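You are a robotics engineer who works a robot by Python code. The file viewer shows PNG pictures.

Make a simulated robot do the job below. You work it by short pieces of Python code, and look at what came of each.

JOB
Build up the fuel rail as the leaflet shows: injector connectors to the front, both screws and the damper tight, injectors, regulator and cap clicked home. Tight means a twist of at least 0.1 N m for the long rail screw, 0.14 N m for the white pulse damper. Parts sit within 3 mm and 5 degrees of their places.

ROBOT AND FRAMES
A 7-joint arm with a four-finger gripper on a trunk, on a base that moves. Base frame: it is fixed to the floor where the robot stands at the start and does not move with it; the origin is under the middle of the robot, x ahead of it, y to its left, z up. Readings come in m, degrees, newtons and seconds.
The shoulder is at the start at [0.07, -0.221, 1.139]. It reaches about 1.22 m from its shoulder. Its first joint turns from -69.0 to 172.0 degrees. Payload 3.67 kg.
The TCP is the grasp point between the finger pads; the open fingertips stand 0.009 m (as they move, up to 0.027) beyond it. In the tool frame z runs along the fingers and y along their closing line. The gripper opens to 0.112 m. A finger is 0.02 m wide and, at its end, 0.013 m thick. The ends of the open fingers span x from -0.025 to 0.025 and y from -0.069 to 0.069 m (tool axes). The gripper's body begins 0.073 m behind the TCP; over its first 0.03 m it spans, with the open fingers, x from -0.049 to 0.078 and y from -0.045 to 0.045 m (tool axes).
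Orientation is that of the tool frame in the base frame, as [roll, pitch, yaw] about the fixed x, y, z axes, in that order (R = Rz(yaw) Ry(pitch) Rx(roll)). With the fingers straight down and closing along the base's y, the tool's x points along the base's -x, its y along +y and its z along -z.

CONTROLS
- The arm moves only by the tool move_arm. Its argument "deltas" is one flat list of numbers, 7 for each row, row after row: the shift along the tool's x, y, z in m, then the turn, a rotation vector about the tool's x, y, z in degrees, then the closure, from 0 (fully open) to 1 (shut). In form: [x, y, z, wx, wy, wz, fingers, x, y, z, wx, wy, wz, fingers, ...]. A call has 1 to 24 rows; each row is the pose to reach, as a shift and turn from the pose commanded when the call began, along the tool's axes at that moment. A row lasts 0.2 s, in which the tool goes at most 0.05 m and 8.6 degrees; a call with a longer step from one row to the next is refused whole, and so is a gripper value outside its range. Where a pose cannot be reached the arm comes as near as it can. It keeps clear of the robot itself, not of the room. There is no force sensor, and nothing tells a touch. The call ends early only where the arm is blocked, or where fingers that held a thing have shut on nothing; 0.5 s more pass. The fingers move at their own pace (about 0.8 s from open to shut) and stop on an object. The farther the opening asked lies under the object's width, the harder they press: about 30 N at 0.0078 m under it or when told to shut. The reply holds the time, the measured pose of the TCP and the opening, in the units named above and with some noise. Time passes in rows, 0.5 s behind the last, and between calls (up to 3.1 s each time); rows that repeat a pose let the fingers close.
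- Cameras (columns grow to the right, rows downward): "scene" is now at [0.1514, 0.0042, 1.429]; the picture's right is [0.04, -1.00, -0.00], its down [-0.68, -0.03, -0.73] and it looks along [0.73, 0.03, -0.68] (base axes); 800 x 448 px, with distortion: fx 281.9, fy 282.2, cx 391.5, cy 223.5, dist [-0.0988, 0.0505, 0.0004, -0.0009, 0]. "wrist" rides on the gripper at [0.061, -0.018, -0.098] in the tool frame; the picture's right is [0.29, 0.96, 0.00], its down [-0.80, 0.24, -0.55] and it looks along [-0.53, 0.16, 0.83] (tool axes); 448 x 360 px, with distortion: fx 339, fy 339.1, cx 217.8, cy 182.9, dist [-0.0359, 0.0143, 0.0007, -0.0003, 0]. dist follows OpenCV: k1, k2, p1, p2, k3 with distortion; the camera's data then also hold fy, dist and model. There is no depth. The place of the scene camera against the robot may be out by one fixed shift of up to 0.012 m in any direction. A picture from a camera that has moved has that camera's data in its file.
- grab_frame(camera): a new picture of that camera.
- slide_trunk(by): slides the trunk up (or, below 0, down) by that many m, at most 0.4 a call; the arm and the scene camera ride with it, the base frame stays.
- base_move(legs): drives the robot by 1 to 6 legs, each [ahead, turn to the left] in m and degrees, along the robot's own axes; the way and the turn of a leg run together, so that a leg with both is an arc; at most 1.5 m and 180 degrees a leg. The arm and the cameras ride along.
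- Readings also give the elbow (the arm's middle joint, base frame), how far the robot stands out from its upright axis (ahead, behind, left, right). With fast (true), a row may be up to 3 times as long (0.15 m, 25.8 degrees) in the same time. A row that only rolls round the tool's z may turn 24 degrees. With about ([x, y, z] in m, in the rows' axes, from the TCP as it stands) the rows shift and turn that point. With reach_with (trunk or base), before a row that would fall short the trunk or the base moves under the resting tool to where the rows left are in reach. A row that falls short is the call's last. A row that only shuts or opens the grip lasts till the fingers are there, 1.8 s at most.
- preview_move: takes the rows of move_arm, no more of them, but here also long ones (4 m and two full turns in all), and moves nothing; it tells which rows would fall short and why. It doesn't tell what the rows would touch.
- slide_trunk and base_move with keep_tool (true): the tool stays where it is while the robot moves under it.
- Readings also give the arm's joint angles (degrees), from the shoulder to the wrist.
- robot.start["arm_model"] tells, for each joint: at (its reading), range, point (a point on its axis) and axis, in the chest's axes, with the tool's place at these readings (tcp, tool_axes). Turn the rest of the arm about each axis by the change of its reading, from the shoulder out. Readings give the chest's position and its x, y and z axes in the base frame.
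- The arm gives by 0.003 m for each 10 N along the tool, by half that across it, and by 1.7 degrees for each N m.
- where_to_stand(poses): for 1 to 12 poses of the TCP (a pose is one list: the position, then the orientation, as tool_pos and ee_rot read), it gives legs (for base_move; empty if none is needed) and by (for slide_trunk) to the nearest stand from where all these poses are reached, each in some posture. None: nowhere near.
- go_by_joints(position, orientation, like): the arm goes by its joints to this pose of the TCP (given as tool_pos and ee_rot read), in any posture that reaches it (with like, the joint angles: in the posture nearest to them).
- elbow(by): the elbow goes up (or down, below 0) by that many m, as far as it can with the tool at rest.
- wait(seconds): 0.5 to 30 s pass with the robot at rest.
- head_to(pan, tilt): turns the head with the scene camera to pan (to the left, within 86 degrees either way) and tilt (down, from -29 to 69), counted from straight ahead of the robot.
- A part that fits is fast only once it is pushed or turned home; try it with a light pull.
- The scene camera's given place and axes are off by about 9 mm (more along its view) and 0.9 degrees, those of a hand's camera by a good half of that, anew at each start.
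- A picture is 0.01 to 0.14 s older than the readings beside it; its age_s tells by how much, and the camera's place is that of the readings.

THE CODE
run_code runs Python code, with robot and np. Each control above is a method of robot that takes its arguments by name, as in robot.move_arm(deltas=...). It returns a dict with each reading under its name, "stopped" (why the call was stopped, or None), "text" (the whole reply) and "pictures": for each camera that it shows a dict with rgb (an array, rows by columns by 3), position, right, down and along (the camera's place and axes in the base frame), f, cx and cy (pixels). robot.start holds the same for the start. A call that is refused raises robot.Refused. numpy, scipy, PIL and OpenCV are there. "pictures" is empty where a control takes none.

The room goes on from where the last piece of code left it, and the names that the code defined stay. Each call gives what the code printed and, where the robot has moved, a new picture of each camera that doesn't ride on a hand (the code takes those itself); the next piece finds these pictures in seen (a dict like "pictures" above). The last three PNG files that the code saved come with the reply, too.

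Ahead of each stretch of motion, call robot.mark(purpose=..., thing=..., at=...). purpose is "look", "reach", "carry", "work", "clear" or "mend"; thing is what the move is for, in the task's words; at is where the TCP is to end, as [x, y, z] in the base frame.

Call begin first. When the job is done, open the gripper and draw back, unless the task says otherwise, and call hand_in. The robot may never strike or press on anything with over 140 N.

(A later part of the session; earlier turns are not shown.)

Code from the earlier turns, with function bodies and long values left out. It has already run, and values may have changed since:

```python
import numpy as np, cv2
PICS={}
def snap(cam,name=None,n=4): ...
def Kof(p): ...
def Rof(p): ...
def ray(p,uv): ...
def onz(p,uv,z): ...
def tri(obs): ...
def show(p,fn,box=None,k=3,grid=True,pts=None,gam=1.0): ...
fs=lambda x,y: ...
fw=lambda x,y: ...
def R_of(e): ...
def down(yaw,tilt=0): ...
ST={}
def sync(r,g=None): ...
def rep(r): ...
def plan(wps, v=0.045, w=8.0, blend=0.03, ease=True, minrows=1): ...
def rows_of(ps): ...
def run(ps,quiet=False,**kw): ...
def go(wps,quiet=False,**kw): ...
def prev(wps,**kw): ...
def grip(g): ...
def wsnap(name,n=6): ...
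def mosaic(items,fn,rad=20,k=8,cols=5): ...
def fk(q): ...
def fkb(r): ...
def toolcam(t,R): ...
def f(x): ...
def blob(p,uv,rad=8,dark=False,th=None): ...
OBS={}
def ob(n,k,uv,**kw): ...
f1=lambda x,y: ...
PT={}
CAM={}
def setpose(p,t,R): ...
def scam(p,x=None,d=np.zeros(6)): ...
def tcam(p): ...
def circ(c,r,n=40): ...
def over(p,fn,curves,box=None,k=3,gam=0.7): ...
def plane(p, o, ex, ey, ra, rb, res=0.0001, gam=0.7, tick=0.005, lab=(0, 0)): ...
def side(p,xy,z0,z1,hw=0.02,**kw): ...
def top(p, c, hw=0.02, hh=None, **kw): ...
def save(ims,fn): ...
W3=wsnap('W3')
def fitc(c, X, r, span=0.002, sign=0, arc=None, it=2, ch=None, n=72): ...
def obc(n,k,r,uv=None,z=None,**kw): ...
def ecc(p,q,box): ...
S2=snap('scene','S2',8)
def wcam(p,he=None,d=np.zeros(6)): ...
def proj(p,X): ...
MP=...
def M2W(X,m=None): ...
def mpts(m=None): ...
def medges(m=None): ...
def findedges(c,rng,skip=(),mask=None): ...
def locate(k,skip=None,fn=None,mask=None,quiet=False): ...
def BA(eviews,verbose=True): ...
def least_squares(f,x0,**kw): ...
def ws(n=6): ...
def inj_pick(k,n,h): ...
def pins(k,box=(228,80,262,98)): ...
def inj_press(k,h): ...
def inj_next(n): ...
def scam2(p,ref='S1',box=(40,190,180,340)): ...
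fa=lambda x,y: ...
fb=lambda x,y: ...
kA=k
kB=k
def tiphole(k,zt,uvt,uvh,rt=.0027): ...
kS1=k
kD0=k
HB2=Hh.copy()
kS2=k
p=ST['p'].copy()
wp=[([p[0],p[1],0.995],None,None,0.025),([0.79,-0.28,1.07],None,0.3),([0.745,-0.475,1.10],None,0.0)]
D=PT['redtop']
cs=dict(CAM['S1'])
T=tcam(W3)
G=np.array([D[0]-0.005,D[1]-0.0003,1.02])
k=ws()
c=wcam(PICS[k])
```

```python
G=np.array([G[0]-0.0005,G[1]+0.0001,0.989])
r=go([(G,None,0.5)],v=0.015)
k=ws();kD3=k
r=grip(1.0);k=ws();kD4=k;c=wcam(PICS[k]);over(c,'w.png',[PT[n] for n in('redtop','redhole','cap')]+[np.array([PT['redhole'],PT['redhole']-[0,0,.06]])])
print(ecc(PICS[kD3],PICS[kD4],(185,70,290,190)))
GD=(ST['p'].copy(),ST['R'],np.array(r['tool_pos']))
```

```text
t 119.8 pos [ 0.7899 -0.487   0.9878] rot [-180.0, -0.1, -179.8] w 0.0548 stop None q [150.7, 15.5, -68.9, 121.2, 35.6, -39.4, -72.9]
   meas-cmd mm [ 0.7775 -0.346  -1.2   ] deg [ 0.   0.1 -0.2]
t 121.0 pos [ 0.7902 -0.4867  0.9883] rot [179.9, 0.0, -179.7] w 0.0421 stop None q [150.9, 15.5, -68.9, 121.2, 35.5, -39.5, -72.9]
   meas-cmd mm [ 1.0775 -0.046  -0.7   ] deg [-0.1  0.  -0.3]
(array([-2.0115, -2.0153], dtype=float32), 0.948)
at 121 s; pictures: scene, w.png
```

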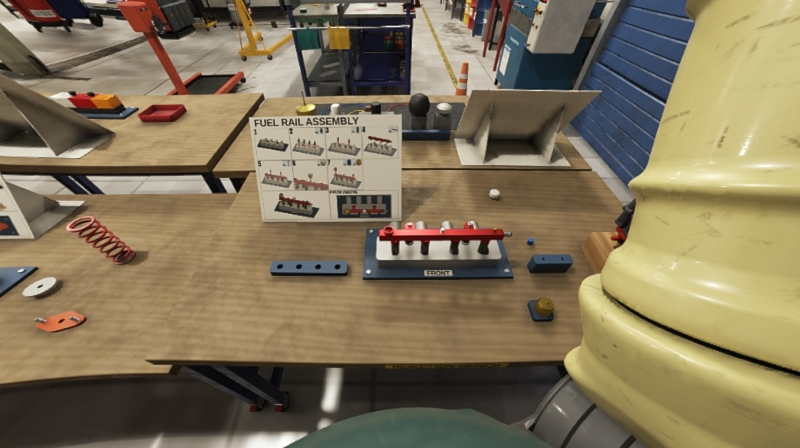

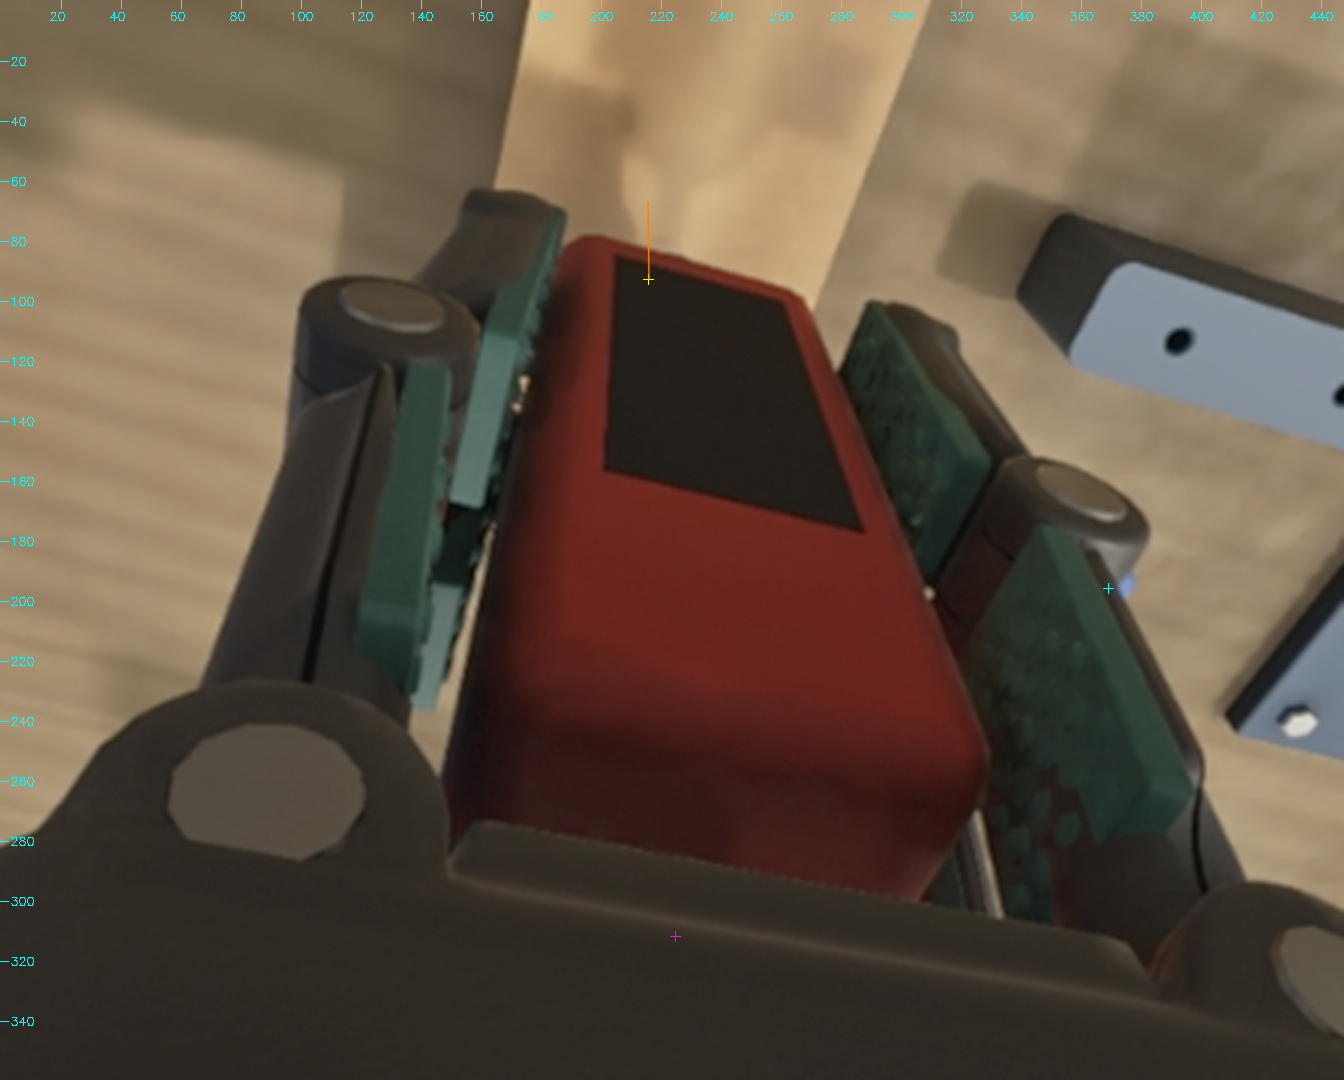

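```python
B1=M2W([0.032,MP['pit'],0]);B2=M2W([0.032,-MP['pit'],0]);C=M2W([0,0,0])
robot.mark(purpose='carry',thing='power screwdriver',at=[B2[0]-.004,B2[1],1.09])
p=ST['p'].copy()
wp=[([p[0],p[1],1.07],None,None,0.02),([p[0],p[1],1.11],None,None,0.04),([0.81,-0.3,1.16],None,None),([B2[0]-.004,B2[1],1.155],None,None),([B2[0]-.004,B2[1],1.128],None,None,0.018)]
prev(wp);r=go(wp)
k=ws();c=locate(k);over(c,'w.png',[circ(B2+[0,0,.0675],.0045),circ(C+[0,0,.0835],.004),circ(M2W([0,-.1215,.0855]),.003)]);print(ecc(PICS[kD4],PICS[k],(185,100,290,190)))
S10=snap('scene','S10',8);show(S10,'s.png',(440,130,530,240),10,gam=.6)
```

```text
16 every row is in reach
t 125.1 pos [ 0.8306 -0.1134  1.1265] rot [179.8, 0.0, -179.8] w 0.0421 stop None q [166.2, -14.4, -34.5, 128.4, 25.7, -51.1, -24.9]
   meas-cmd mm [ 1.7606 -0.9714 -1.5   ] deg [-0.2  0.  -0.2]
W81 n 94 / 95 {'b': 54, 'e': 13, 'f': 26, 'l': 1} rms 0.17 TCP [ 0.8296 -0.1129  1.126 ] rot [ 179.74   -0.14 -179.79] est-read [-1.   0.5 -0.5] est-cmd [ 0.8 -0.5 -2. ]
(array([0.2926, 0.4202], dtype=float32), 0.889)
at 125 s; pictures: scene, w.png, s.png
```

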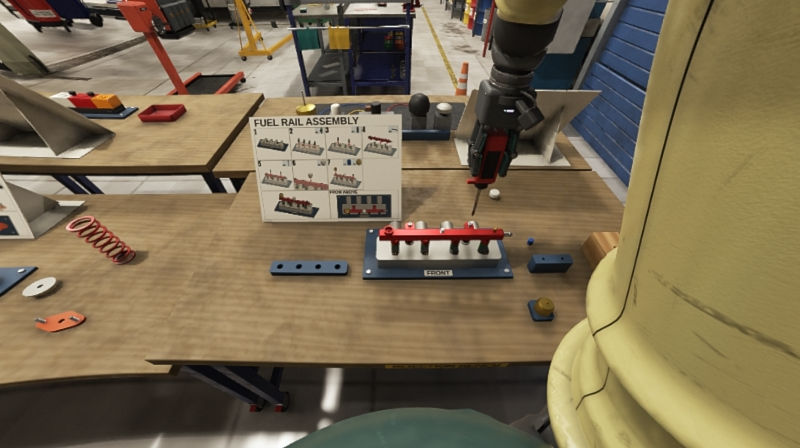

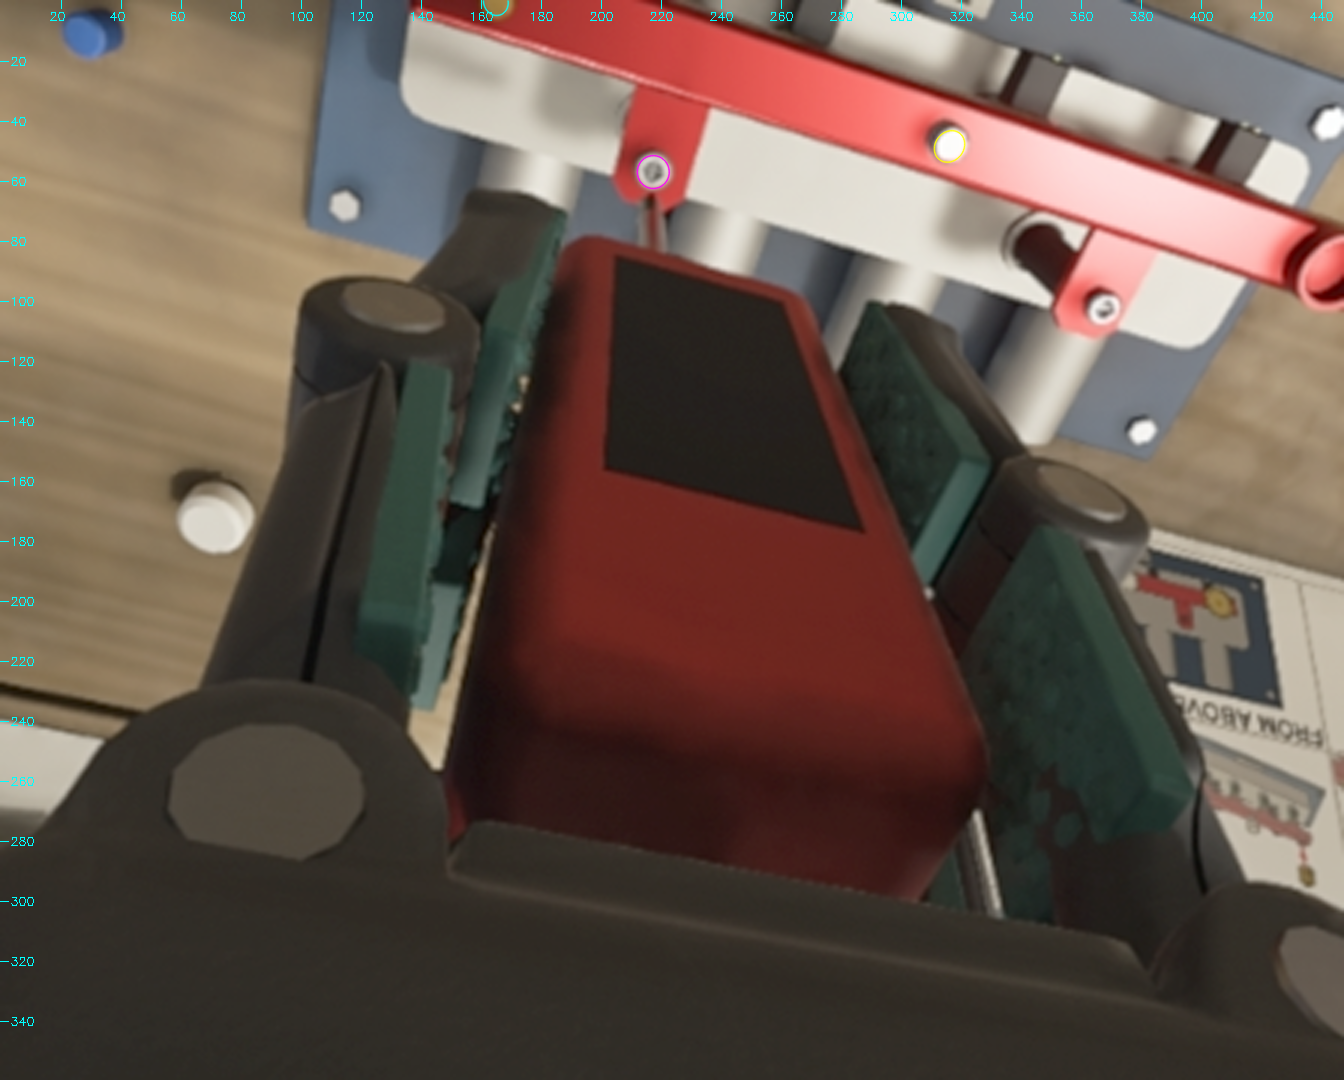

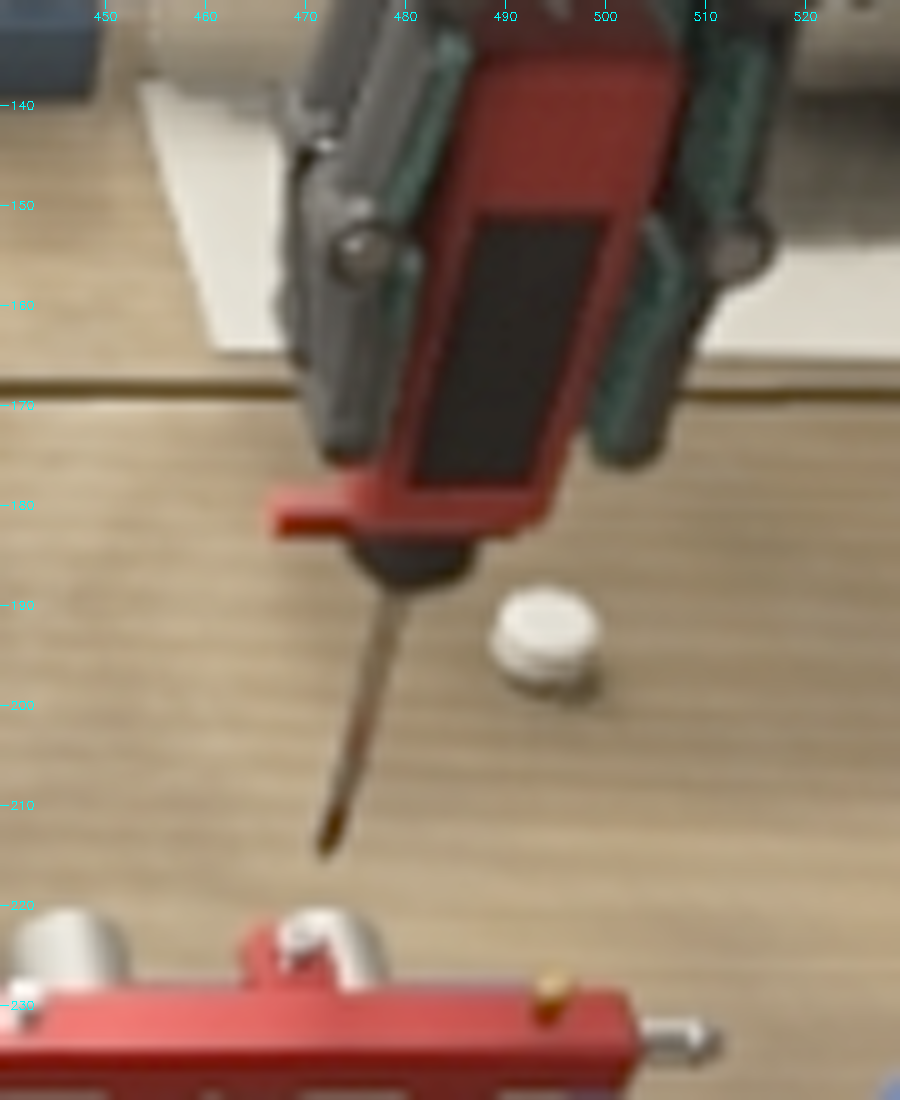

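```python
kH0=k
show(PICS[k],'a.png',(195,40,240,90),20,gam=.7)
def scam3(p):
    # refit small pan/tilt/shift of the head camera on the plate bolts
    c0=dict(CAM['S1']);c0['rgb']=p['rgb'];uv=np.array([blob(p,OBS[(n,'S1')],rad=4) for n in('bFL','bFR')]);d=(uv-[OBS[(n,'S1')] for n in('bFL','bFR')]).mean(0)
    c0['cx']+=d[0];c0['cy']+=d[1];return c0
cs=scam3(S10);print(cs['cx'],cs['cy'])
X,e=tri([(cs,(471.9,214.8)),(c,(217,66.5))]);print('tip',X,e,c['eR'].inv().apply(X-c['ep']))
def head(k,B,z=.937,**kw):
    c=CAM[k];X,rr,q=fitc(c,[B[0],B[1],z],.0045,sign=-1,span=.0012,it=3,ch=[0,0,1],**kw);return proj(c,X),X,rr,q
for kk in(kS2,k): print(head(kk,B2))
o=[]
for kk in(kS1,kD0,k): h=head(kk,B1);print(h);o.append((CAM[kk],h[0]))
print(tri(o))
save([top(c,[B2[0],B2[1],.937],.012,res=.00005),top(c,[B1[0],B1[1],.937],.012,res=.00005),top(CAM[kD0],[B1[0],B1[1],.937],.012,res=.00005)],'b.png');print(B1,B2)
```

```text
391.324282488345 223.4239729020979
tip [ 0.8336 -0.1128  0.9647] [0.0002 0.0002] [-0.0044 -0.0006  0.1613]
(array([236.4579, 110.6284]), array([ 0.833, -0.112,  0.937]), np.float64(0.004478082739362403), np.float64(0.8888888888888888))
(array([217.4261,  56.6558]), array([ 0.8326, -0.1124,  0.937 ]), np.float64(0.00462183327823846), np.float64(0.9166666666666666))
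(array([235.6718, 113.5879]), array([0.8323, 0.0317, 0.937 ]), np.float64(0.0044577011704377435), np.float64(0.8472222222222222))
(array([440.5331, 129.0526]), array([0.8321, 0.0316, 0.937 ]), np.float64(0.004557542587514553), np.float64(0.75))
(array([367.7499, 102.8419]), array([0.8322, 0.0315, 0.937 ]), np.float64(0.004577884139107374), np.float64(0.9583333333333334))
(array([0.8322, 0.0317, 0.9369]), array([0.0001, 0.0001, 0.0001]))
[0.8323 0.0317 0.8694] [ 0.8328 -0.1124  0.8694]
at 125 s; pictures: a.png, b.png
```

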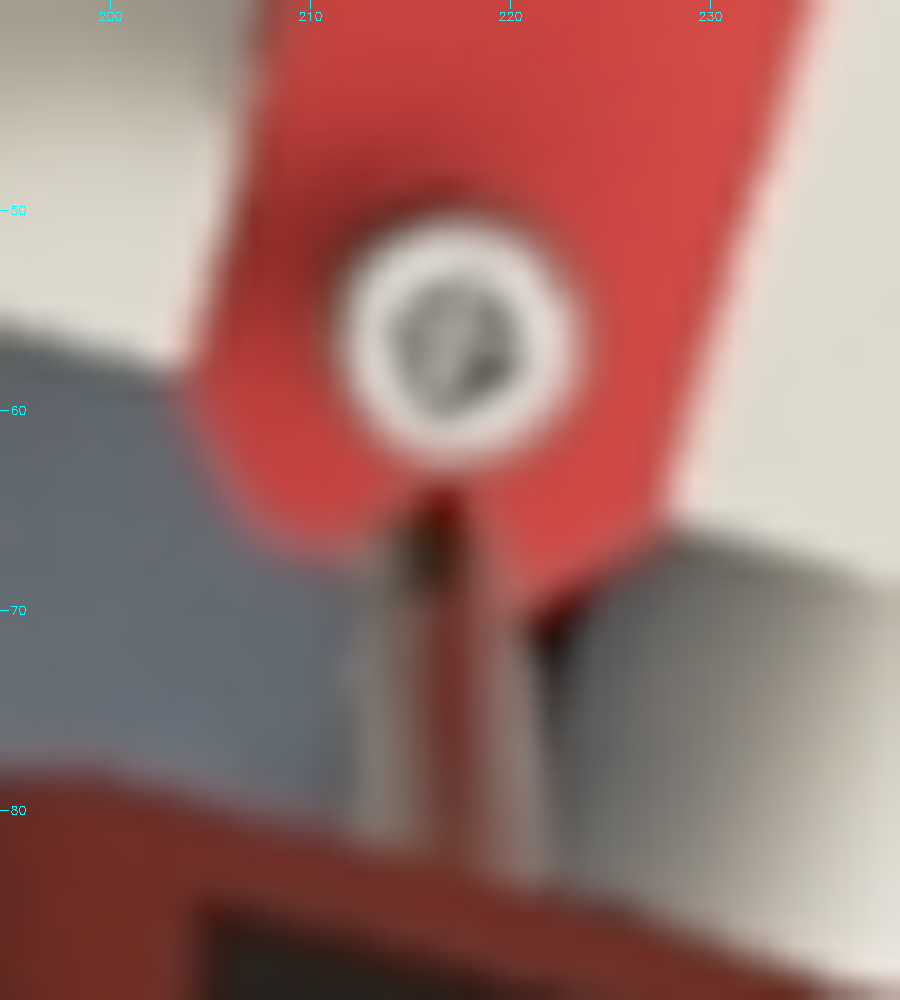

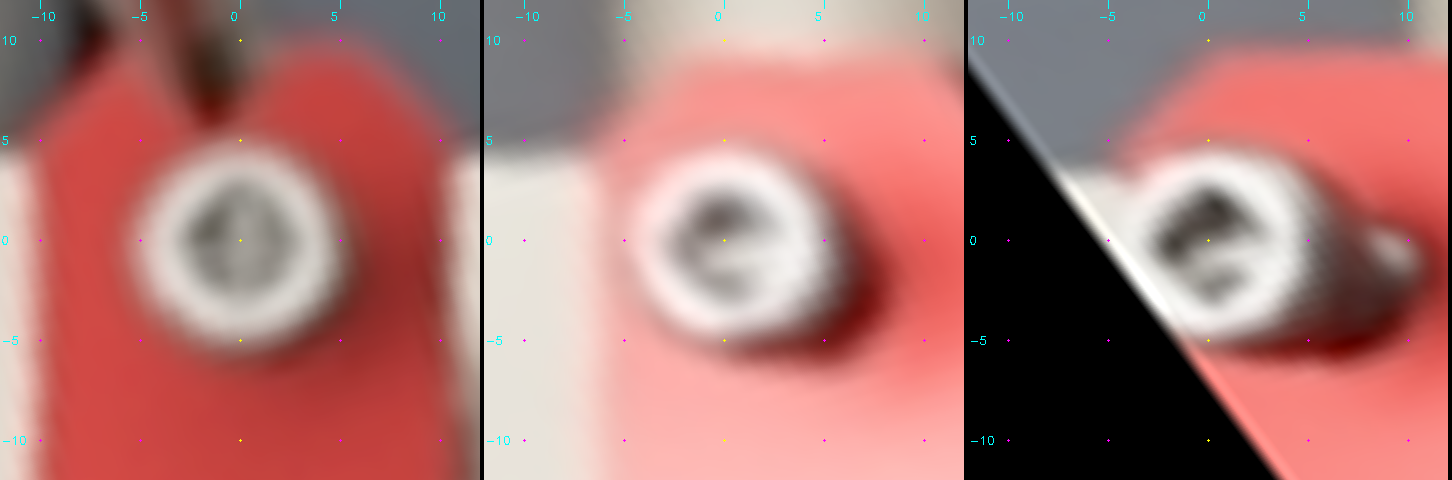

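```python
UVT=np.array([216.6,65.3]);TIP=onz(tcam(PICS[k]),UVT,0.163);print(TIP)
def bit(k,B,z=.937,fn='a.png'):
    c=CAM[k];Tp=c['ep']+c['eR'].apply(TIP)
    X,rr,q=fitc(c,[B[0],B[1],z],.0046,sign=-1,span=.001,it=2,ch=[0,0,1],arc=(80,300));print('head',X,rr,q,'tip',Tp,'to go mm',(X-Tp)*1000)
    over(c,fn,[circ(X,rr),X,Tp],box=(195,40,240,90),k=18,gam=.7);return X,Tp
Hh,Tp=bit(k,B2);d=Hh-Tp
robot.mark(purpose='work',thing='long rail screw',at=[B2[0]-.004,B2[1],1.092])
RD=down(180)*(c['eR'].inv()*ST['R'])
r=go([(ST['p']+[d[0],d[1]+0.0005,d[2]+0.003],RD,None)],v=0.008)
k=ws();c=locate(k);Hh,Tp=bit(k,B2)
```

```text
[-0.0041 -0.0009  0.163 ]
head [ 0.8326 -0.1123  0.937 ] 0.004613321019989726 0.9305555555555556 tip [ 0.8333 -0.1131  0.9629] to go mm [ -0.7774   0.7521 -25.9471]
t 126.5 pos [ 0.8295 -0.1111  1.1046] rot [-179.7, -0.1, 179.7] w 0.0421 stop None q [164.8, -13.9, -33.6, 129.6, 26.6, -48.2, -24.7]
   meas-cmd mm [ 1.438   0.0765 -0.4529] deg [0.04 0.24 0.09]
W82 n 93 / 95 {'b': 52, 'e': 11, 'f': 27, 'l': 3} rms 0.19 TCP [ 0.8291 -0.1115  1.1043] rot [-179.65   -0.13  179.71] est-read [-0.4 -0.4 -0.3] est-cmd [ 1.  -0.3 -0.7]
head [ 0.8327 -0.1123  0.937 ] 0.004636250105685878 1.0 tip [ 0.8328 -0.1134  0.9413] to go mm [-0.1181  1.1613 -4.3482]
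at 126 s; pictures: scene, a.png
```

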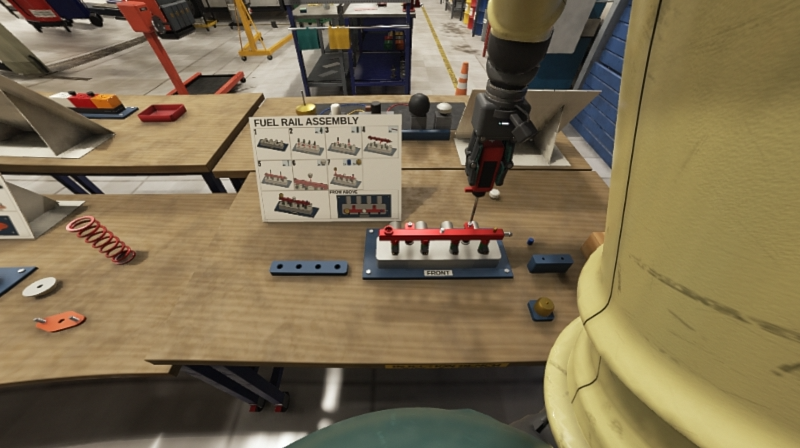

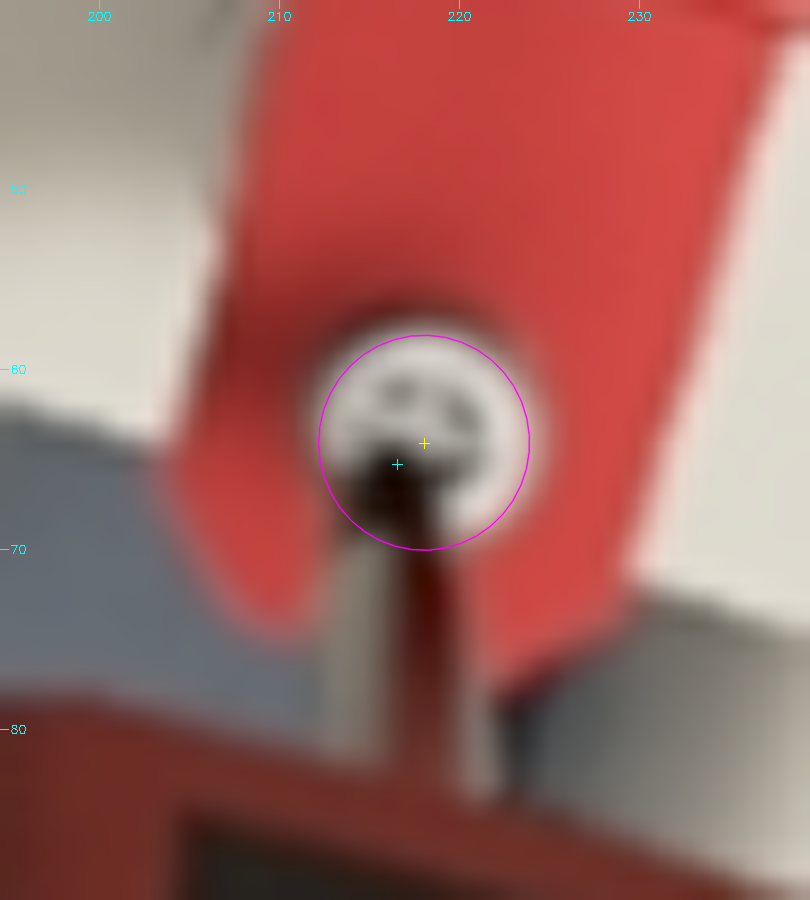

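```python
d=Hh-Tp;ST['p']=c['ep'].copy();k0=k;P0=ST['p']+[d[0]-.0002,d[1],0]
r=go([(P0+[0,0,-.002],None,None),(P0+[0,0,-.011],None,None)],v=0.003,blend=0)
def dview(B,sbox=(440,160,520,240)):
    k=ws();c=locate(k);Tp=c['ep']+c['eR'].apply(TIP);print('tip',Tp,'held',ecc(PICS[kH0],PICS[k],(195,95,295,185)))
    s=snap('scene',None,4);x0,y0,x1,y1=sbox
    up=lambda im,f:cv2.resize((255*(im/255.)**.7).astype(np.uint8),None,fx=f,fy=f,interpolation=cv2.INTER_CUBIC)
    save([up(PICS[k]['rgb'][40:90,195:240],16),up(s['rgb'][y0:y1,x0:x1],10)],'d%s.png'%k);return k,c
k,c=dview(B2)
```

```text
t 127.6 pos [ 0.8284 -0.1095  1.0982] rot [-179.7, 0.0, 179.8] w 0.0421 stop None q [164.4, -13.6, -33.3, 130.0, 26.9, -47.2, -24.8]
   meas-cmd mm [-0.3629  0.8395  4.8516] deg [ 0.04  0.14 -0.01]
W83 n 92 / 95 {'b': 50, 'e': 11, 'f': 28, 'l': 3} rms 0.17 TCP [ 0.8281 -0.1103  1.0986] rot [-179.63   -0.02  179.79] est-read [-0.3 -0.8  0.4] est-cmd [-0.7  0.1  5.3]
tip [ 0.8322 -0.1122  0.9356] held (array([ 0.2944, -0.0482], dtype=float32), 0.798)
at 129 s; pictures: scene, dW83.png
```

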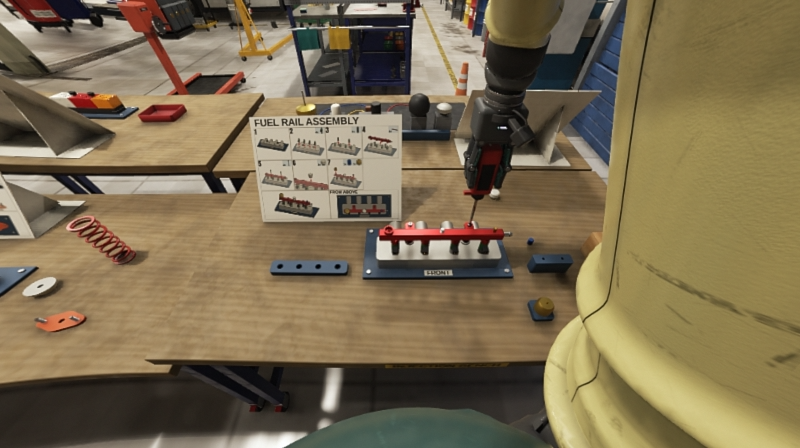

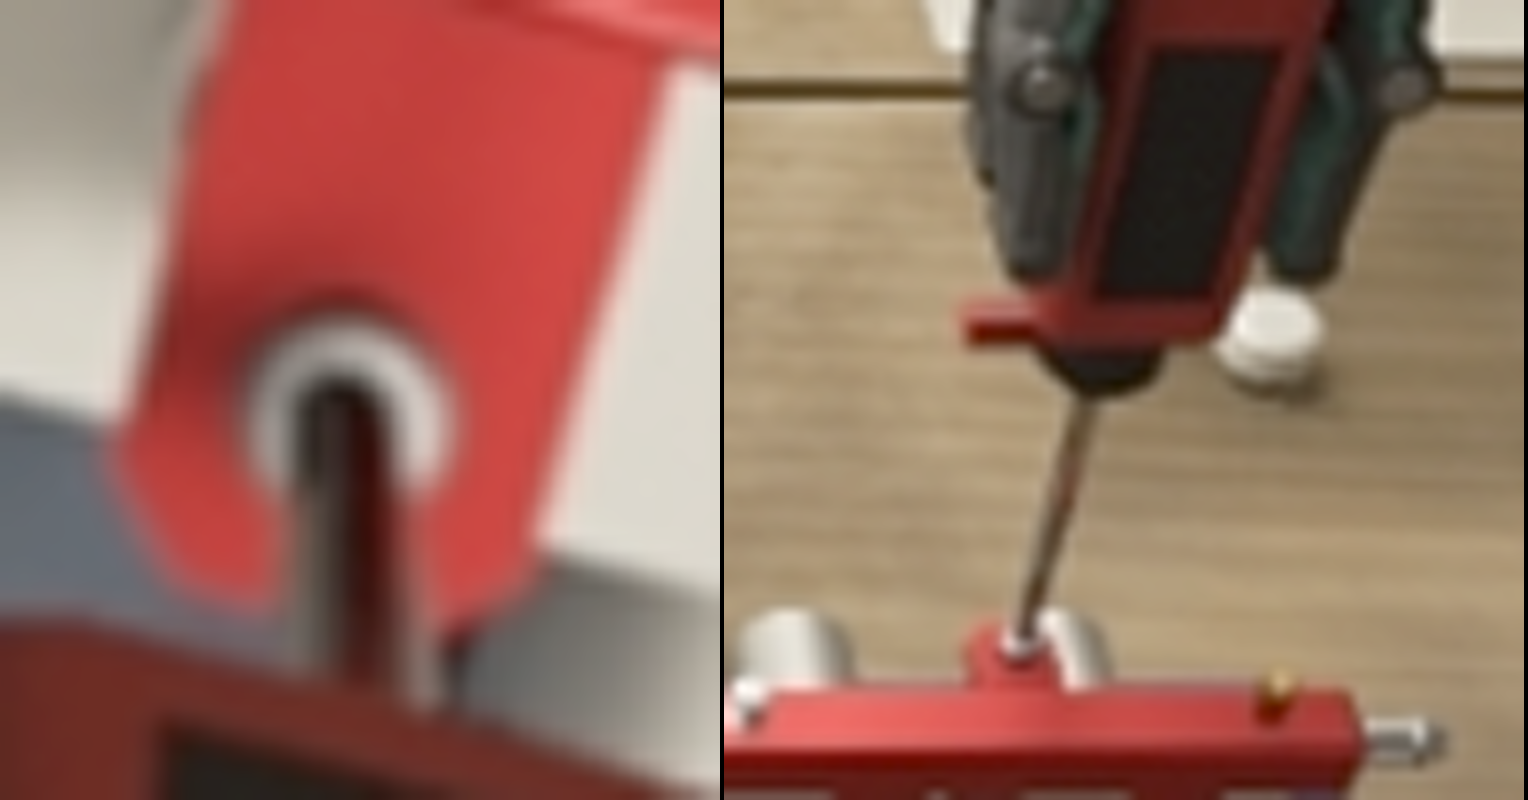

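```python
print(robot.grab_frame(camera='wrist')['pictures']['wrist']['position'],PICS[k]['position'])
k1=k
r=robot.wait(seconds=0.5);ST['r']=r;rep(r);k,c=dview(B2);print(ecc(PICS[k1],PICS[k],(300,10,448,160)))
```

```text
[ 0.7679 -0.1288  1.1933] [ 0.7683 -0.1283  1.1958]
t 132.5 pos [ 0.8278 -0.1111  1.0955] rot [-179.6, 0.0, 179.7] w 0.0421 stop None q [164.3, -13.5, -33.1, 130.2, 27.0, -46.8, -24.9]
   meas-cmd mm [-0.9629 -0.7605  2.1516] deg [0.14 0.14 0.09]
W84 n 92 / 94 {'b': 51, 'e': 11, 'f': 25, 'l': 5} rms 0.15 TCP [ 0.8277 -0.1106  1.0953] rot [-179.69    0.03  179.81] est-read [-0.1  0.5 -0.2] est-cmd [-1.1 -0.3  1.9]
tip [ 0.8319 -0.1125  0.9323] held (array([-0.0012, -0.1218], dtype=float32), 0.775)
(array([1.3111, 1.3011], dtype=float32), 0.996)
at 133 s; pictures: scene, dW84.png
```

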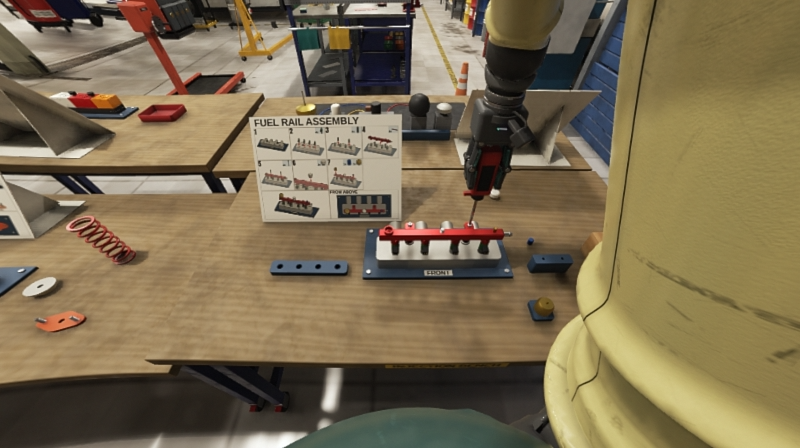

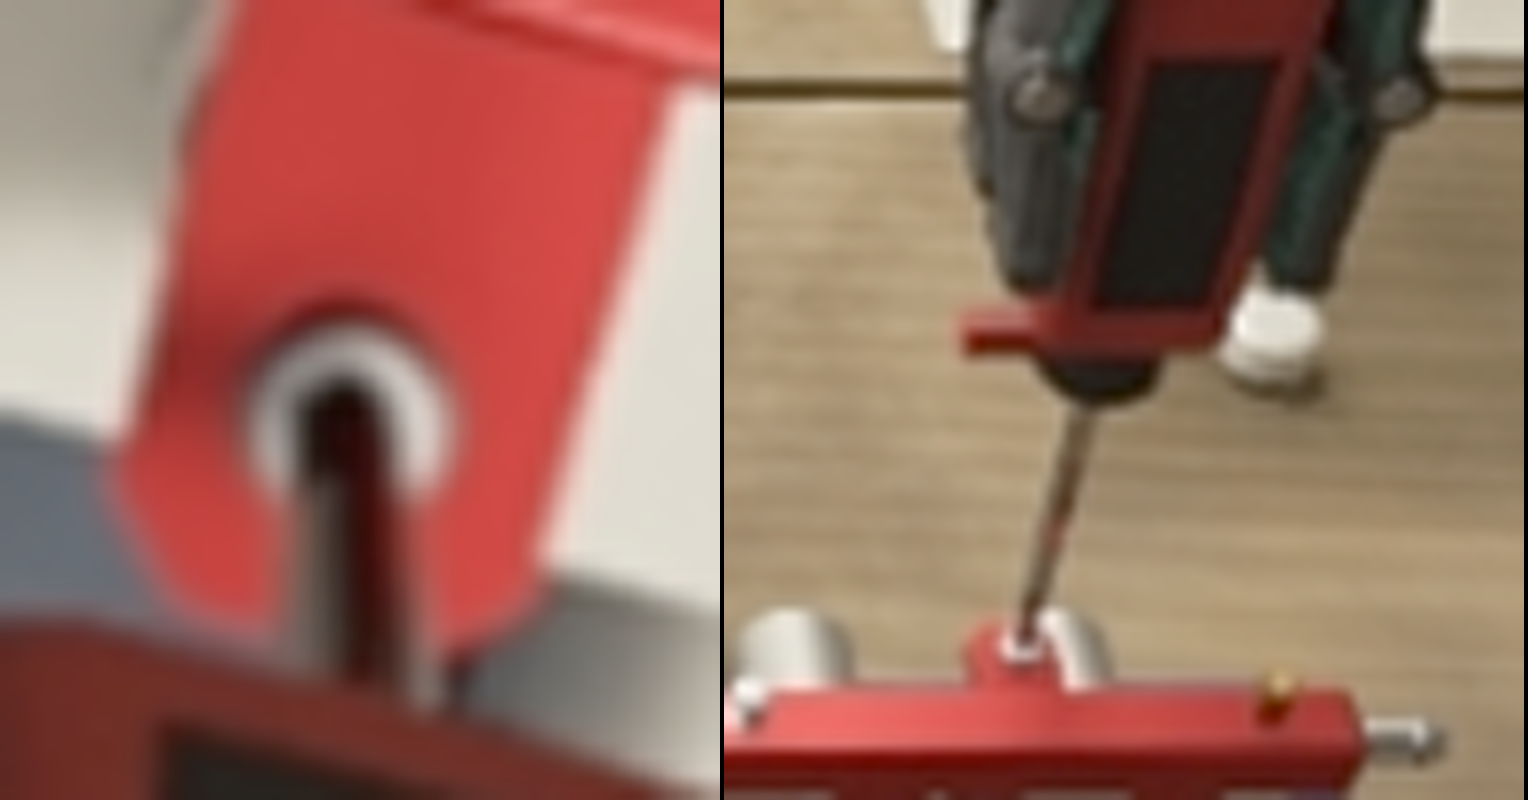

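```python
k1=k
r=go([(ST['p']+[-.0003,0,-.004],None,None)],v=0.002)
k,c=dview(B2);print(ecc(PICS[k1],PICS[k],(300,10,448,160)))
for i in range(2):
    k1=k;r=robot.wait(seconds=1.0);ST['r']=r;rep(r);k,c=dview(B2);print(ecc(PICS[k1],PICS[k],(300,10,448,160)),np.abs(PICS[k1]['rgb'][58:74,210:224].astype(float)-PICS[k]['rgb'][58:74,210:224]).mean())
```

```text
t 136.8 pos [ 0.8292 -0.1096  1.0949] rot [-179.4, -0.5, -179.0] w 0.0421 stop None q [164.2, -13.3, -32.9, 130.0, 26.5, -46.8, -25.5]
   meas-cmd mm [0.7371 0.7395 5.5516] deg [ 0.35  0.63 -1.22]
W85 n 96 / 99 {'b': 49, 'e': 11, 'f': 30, 'l': 6} rms 0.23 TCP [ 0.8295 -0.1098  1.0943] rot [-179.44   -0.4  -179.43] est-read [ 0.3 -0.2 -0.6] est-cmd [1.  0.6 4.9]
tip [ 0.8325 -0.1123  0.9313] held (array([-0.2012, -0.6193], dtype=float32), 0.781)
(array([0.1499, 2.3347], dtype=float32), 0.987)
t 137.8 pos [ 0.829  -0.1096  1.0937] rot [-179.4, 0.1, -179.3] w 0.0421 stop None q [164.3, -13.4, -32.9, 130.2, 26.7, -46.4, -25.4]
   meas-cmd mm [0.5371 0.7395 4.3516] deg [ 0.34  0.03 -0.91]
W86 n 94 / 96 {'b': 50, 'e': 11, 'f': 27, 'l': 6} rms 0.19 TCP [ 0.828  -0.1098  1.0941] rot [-179.43    0.02 -179.28] est-read [-1.  -0.2  0.4] est-cmd [-0.4  0.5  4.7]
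tip [ 0.8323 -0.1123  0.9311] held (array([-0.2142, -0.5816], dtype=float32), 0.783)
(array([-0.0114,  0.4982], dtype=float32), 0.996) 5.315476190476191
t 138.8 pos [ 0.829  -0.1096  1.0937] rot [-179.6, 0.2, -179.5] w 0.0421 stop None q [164.3, -13.4, -32.9, 130.2, 26.8, -46.4, -25.3]
   meas-cmd mm [0.5371 0.7395 4.3516] deg [ 0.14 -0.06 -0.71]
W87 n 93 / 95 {'b': 50, 'e': 11, 'f': 27, 'l': 5} rms 0.15 TCP [ 0.8279 -0.1103  1.0937] rot [-179.53    0.08 -179.47] est-read [-1.1 -0.7  0. ] est-cmd [-0.6  0.1  4.4]
tip [ 0.8323 -0.1125  0.9308] held (array([-0.0166, -0.32  ], dtype=float32), 0.768)
(array([ 0.1853, -0.559 ], dtype=float32), 0.998) 1.8467261904761905
at 139 s; pictures: scene, dW85.png, dW86.png, dW87.png
```

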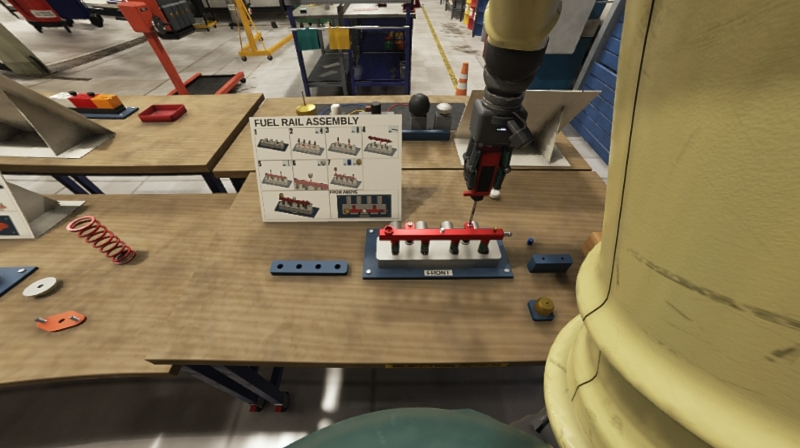

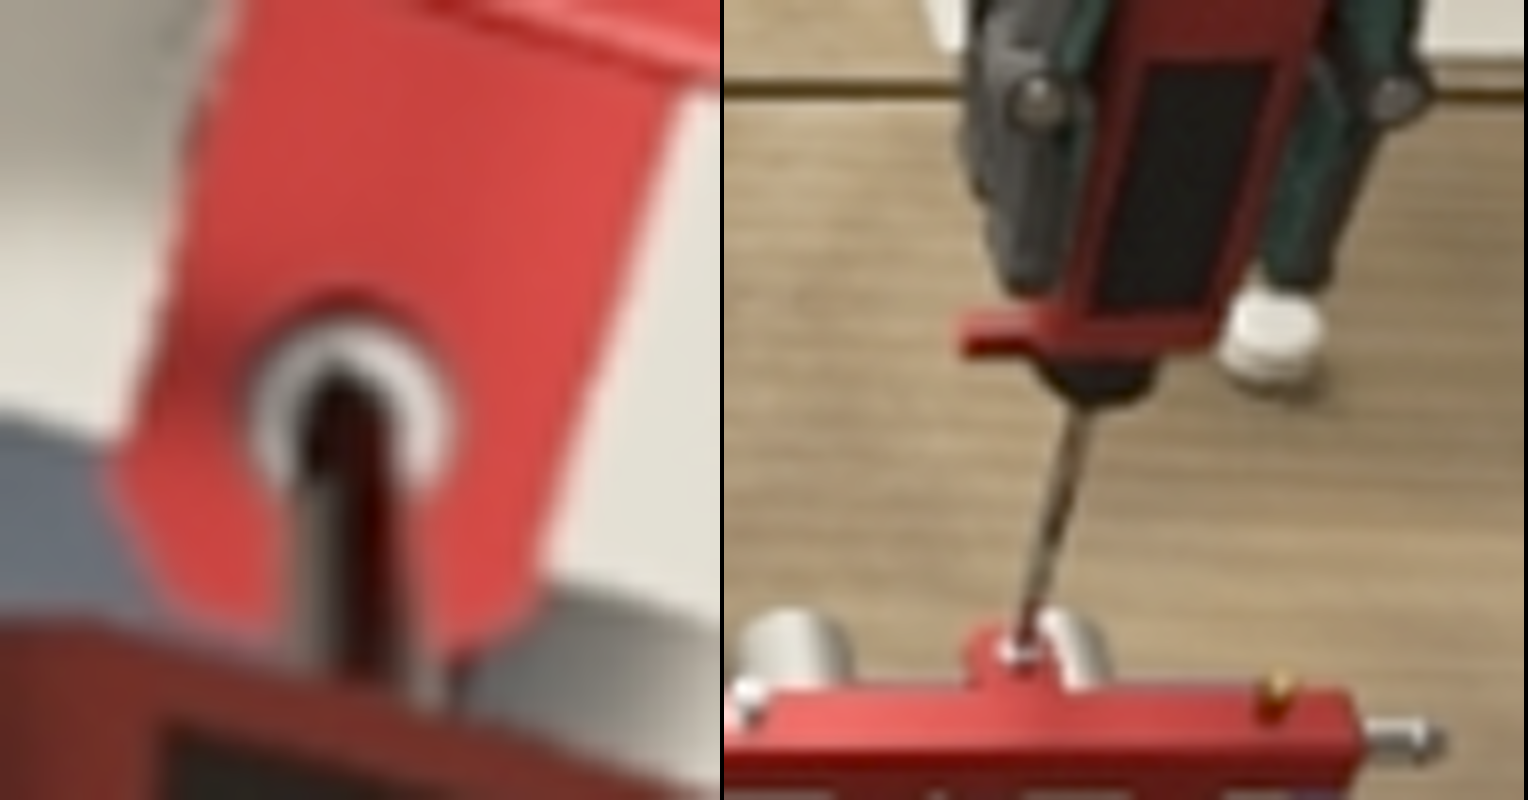

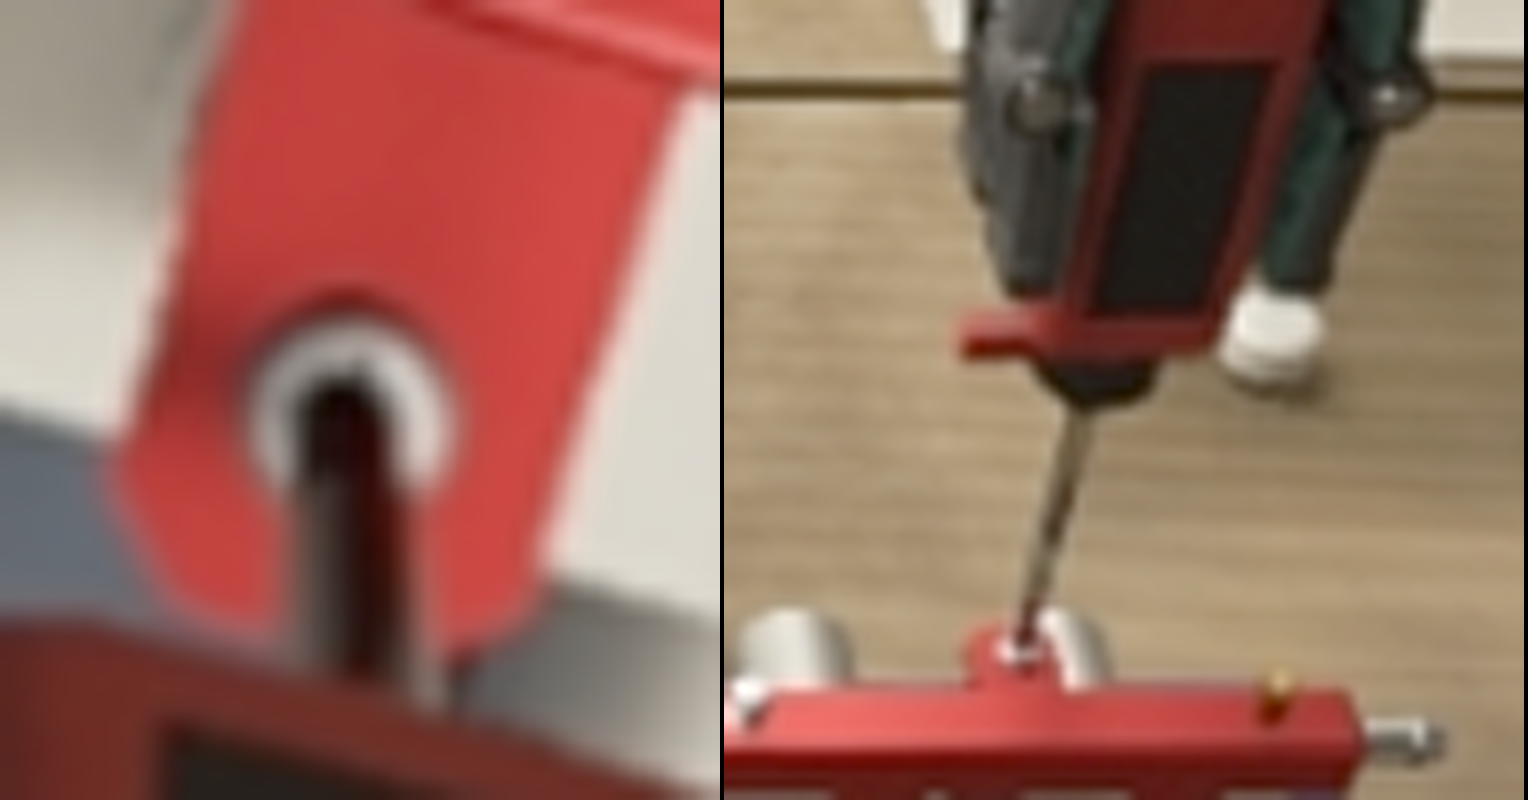

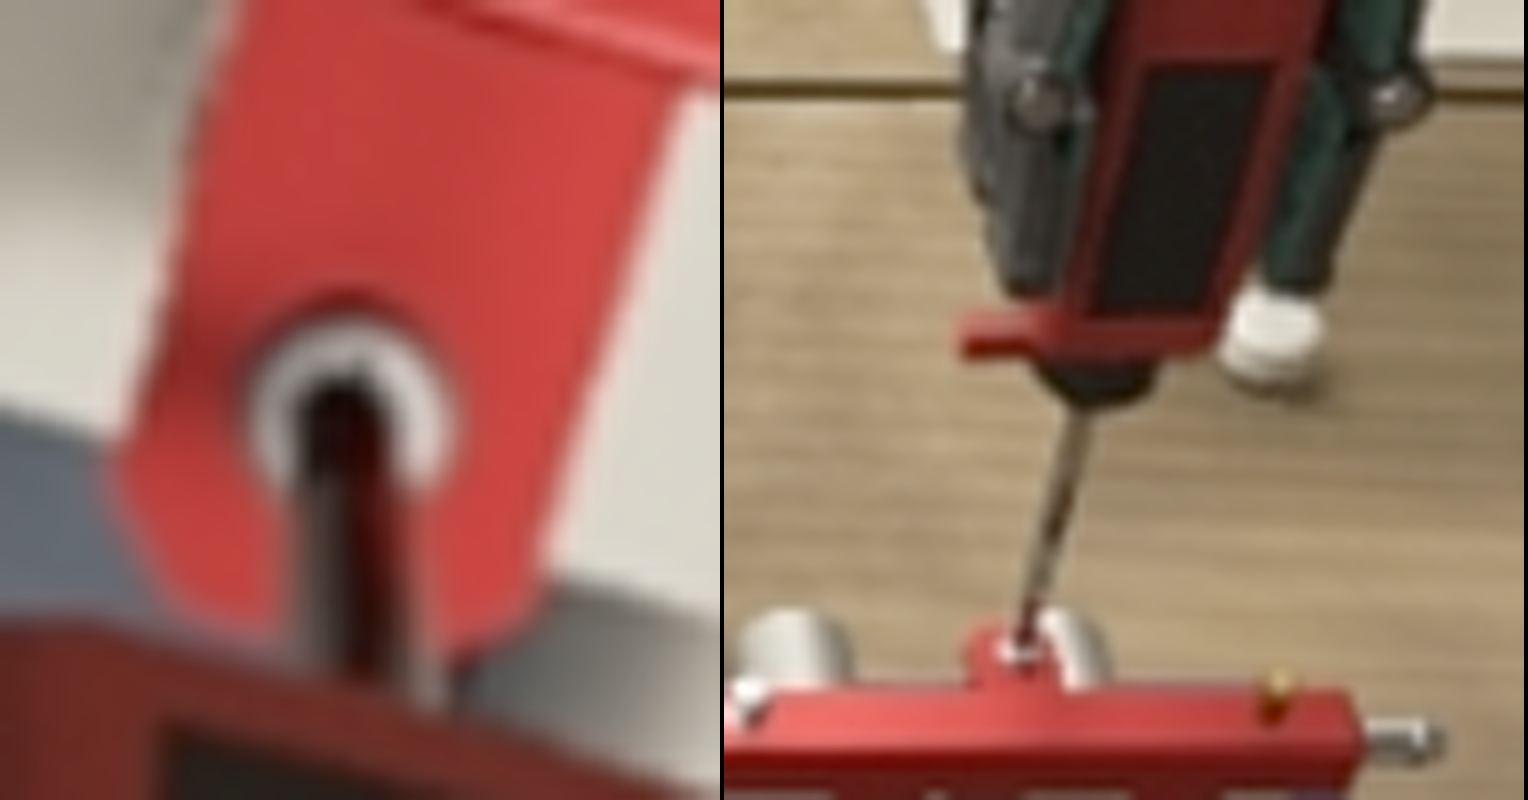

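```python
robot.mark(purpose='carry',thing='power screwdriver',at=[B1[0]-.004,B1[1]+.002,1.104])
p=ST['p'].copy();P1=np.array([p[0]+B1[0]-B2[0],p[1]+B1[1]-B2[1],1.104])
r=go([([p[0],p[1],1.125],None,None,0.014),([P1[0],P1[1],1.125],None,None,0.04),(P1,None,None,0.01)],blend=.012)
k=ws();c=locate(k);Hh,Tp=bit(k,B1);show(PICS[k],'w.png')
h=head(k,B2,.933);print(h);o,dd=ray(c,h[0]);print(o+dd*(B2[1]-o[1])/dd[1])
```

```text
t 140.3 pos [ 0.8255 -0.0375  1.1263] rot [-179.6, 0.2, 179.7] w 0.0421 stop None q [169.7, -13.7, -22.6, 127.9, 21.4, -49.5, -10.4]
   meas-cmd mm [ -2.4384 -71.2522  22.3   ] deg [ 0.14 -0.06  0.09]
W88 n 73 / 76 {'b': 49, 'e': 10, 'f': 14} rms 0.17 TCP [ 0.8254 -0.0377  1.1269] rot [-179.57    0.19  179.73] est-read [-0.1 -0.2  0.6] est-cmd [ -2.5 -71.4  22.9]
head [0.8321 0.0312 0.937 ] 0.004633121753573743 0.9444444444444444 tip [ 0.8301 -0.0398  0.9639] to go mm [  2.0183  71.002  -26.9246]
(array([132.3137,  34.4307]), array([ 0.8328, -0.112 ,  0.933 ]), np.float64(0.004930967109157445), np.float64(0.8055555555555556))
[ 0.8333 -0.1124  0.9309]
at 140 s; pictures: scene, a.png, w.png
```

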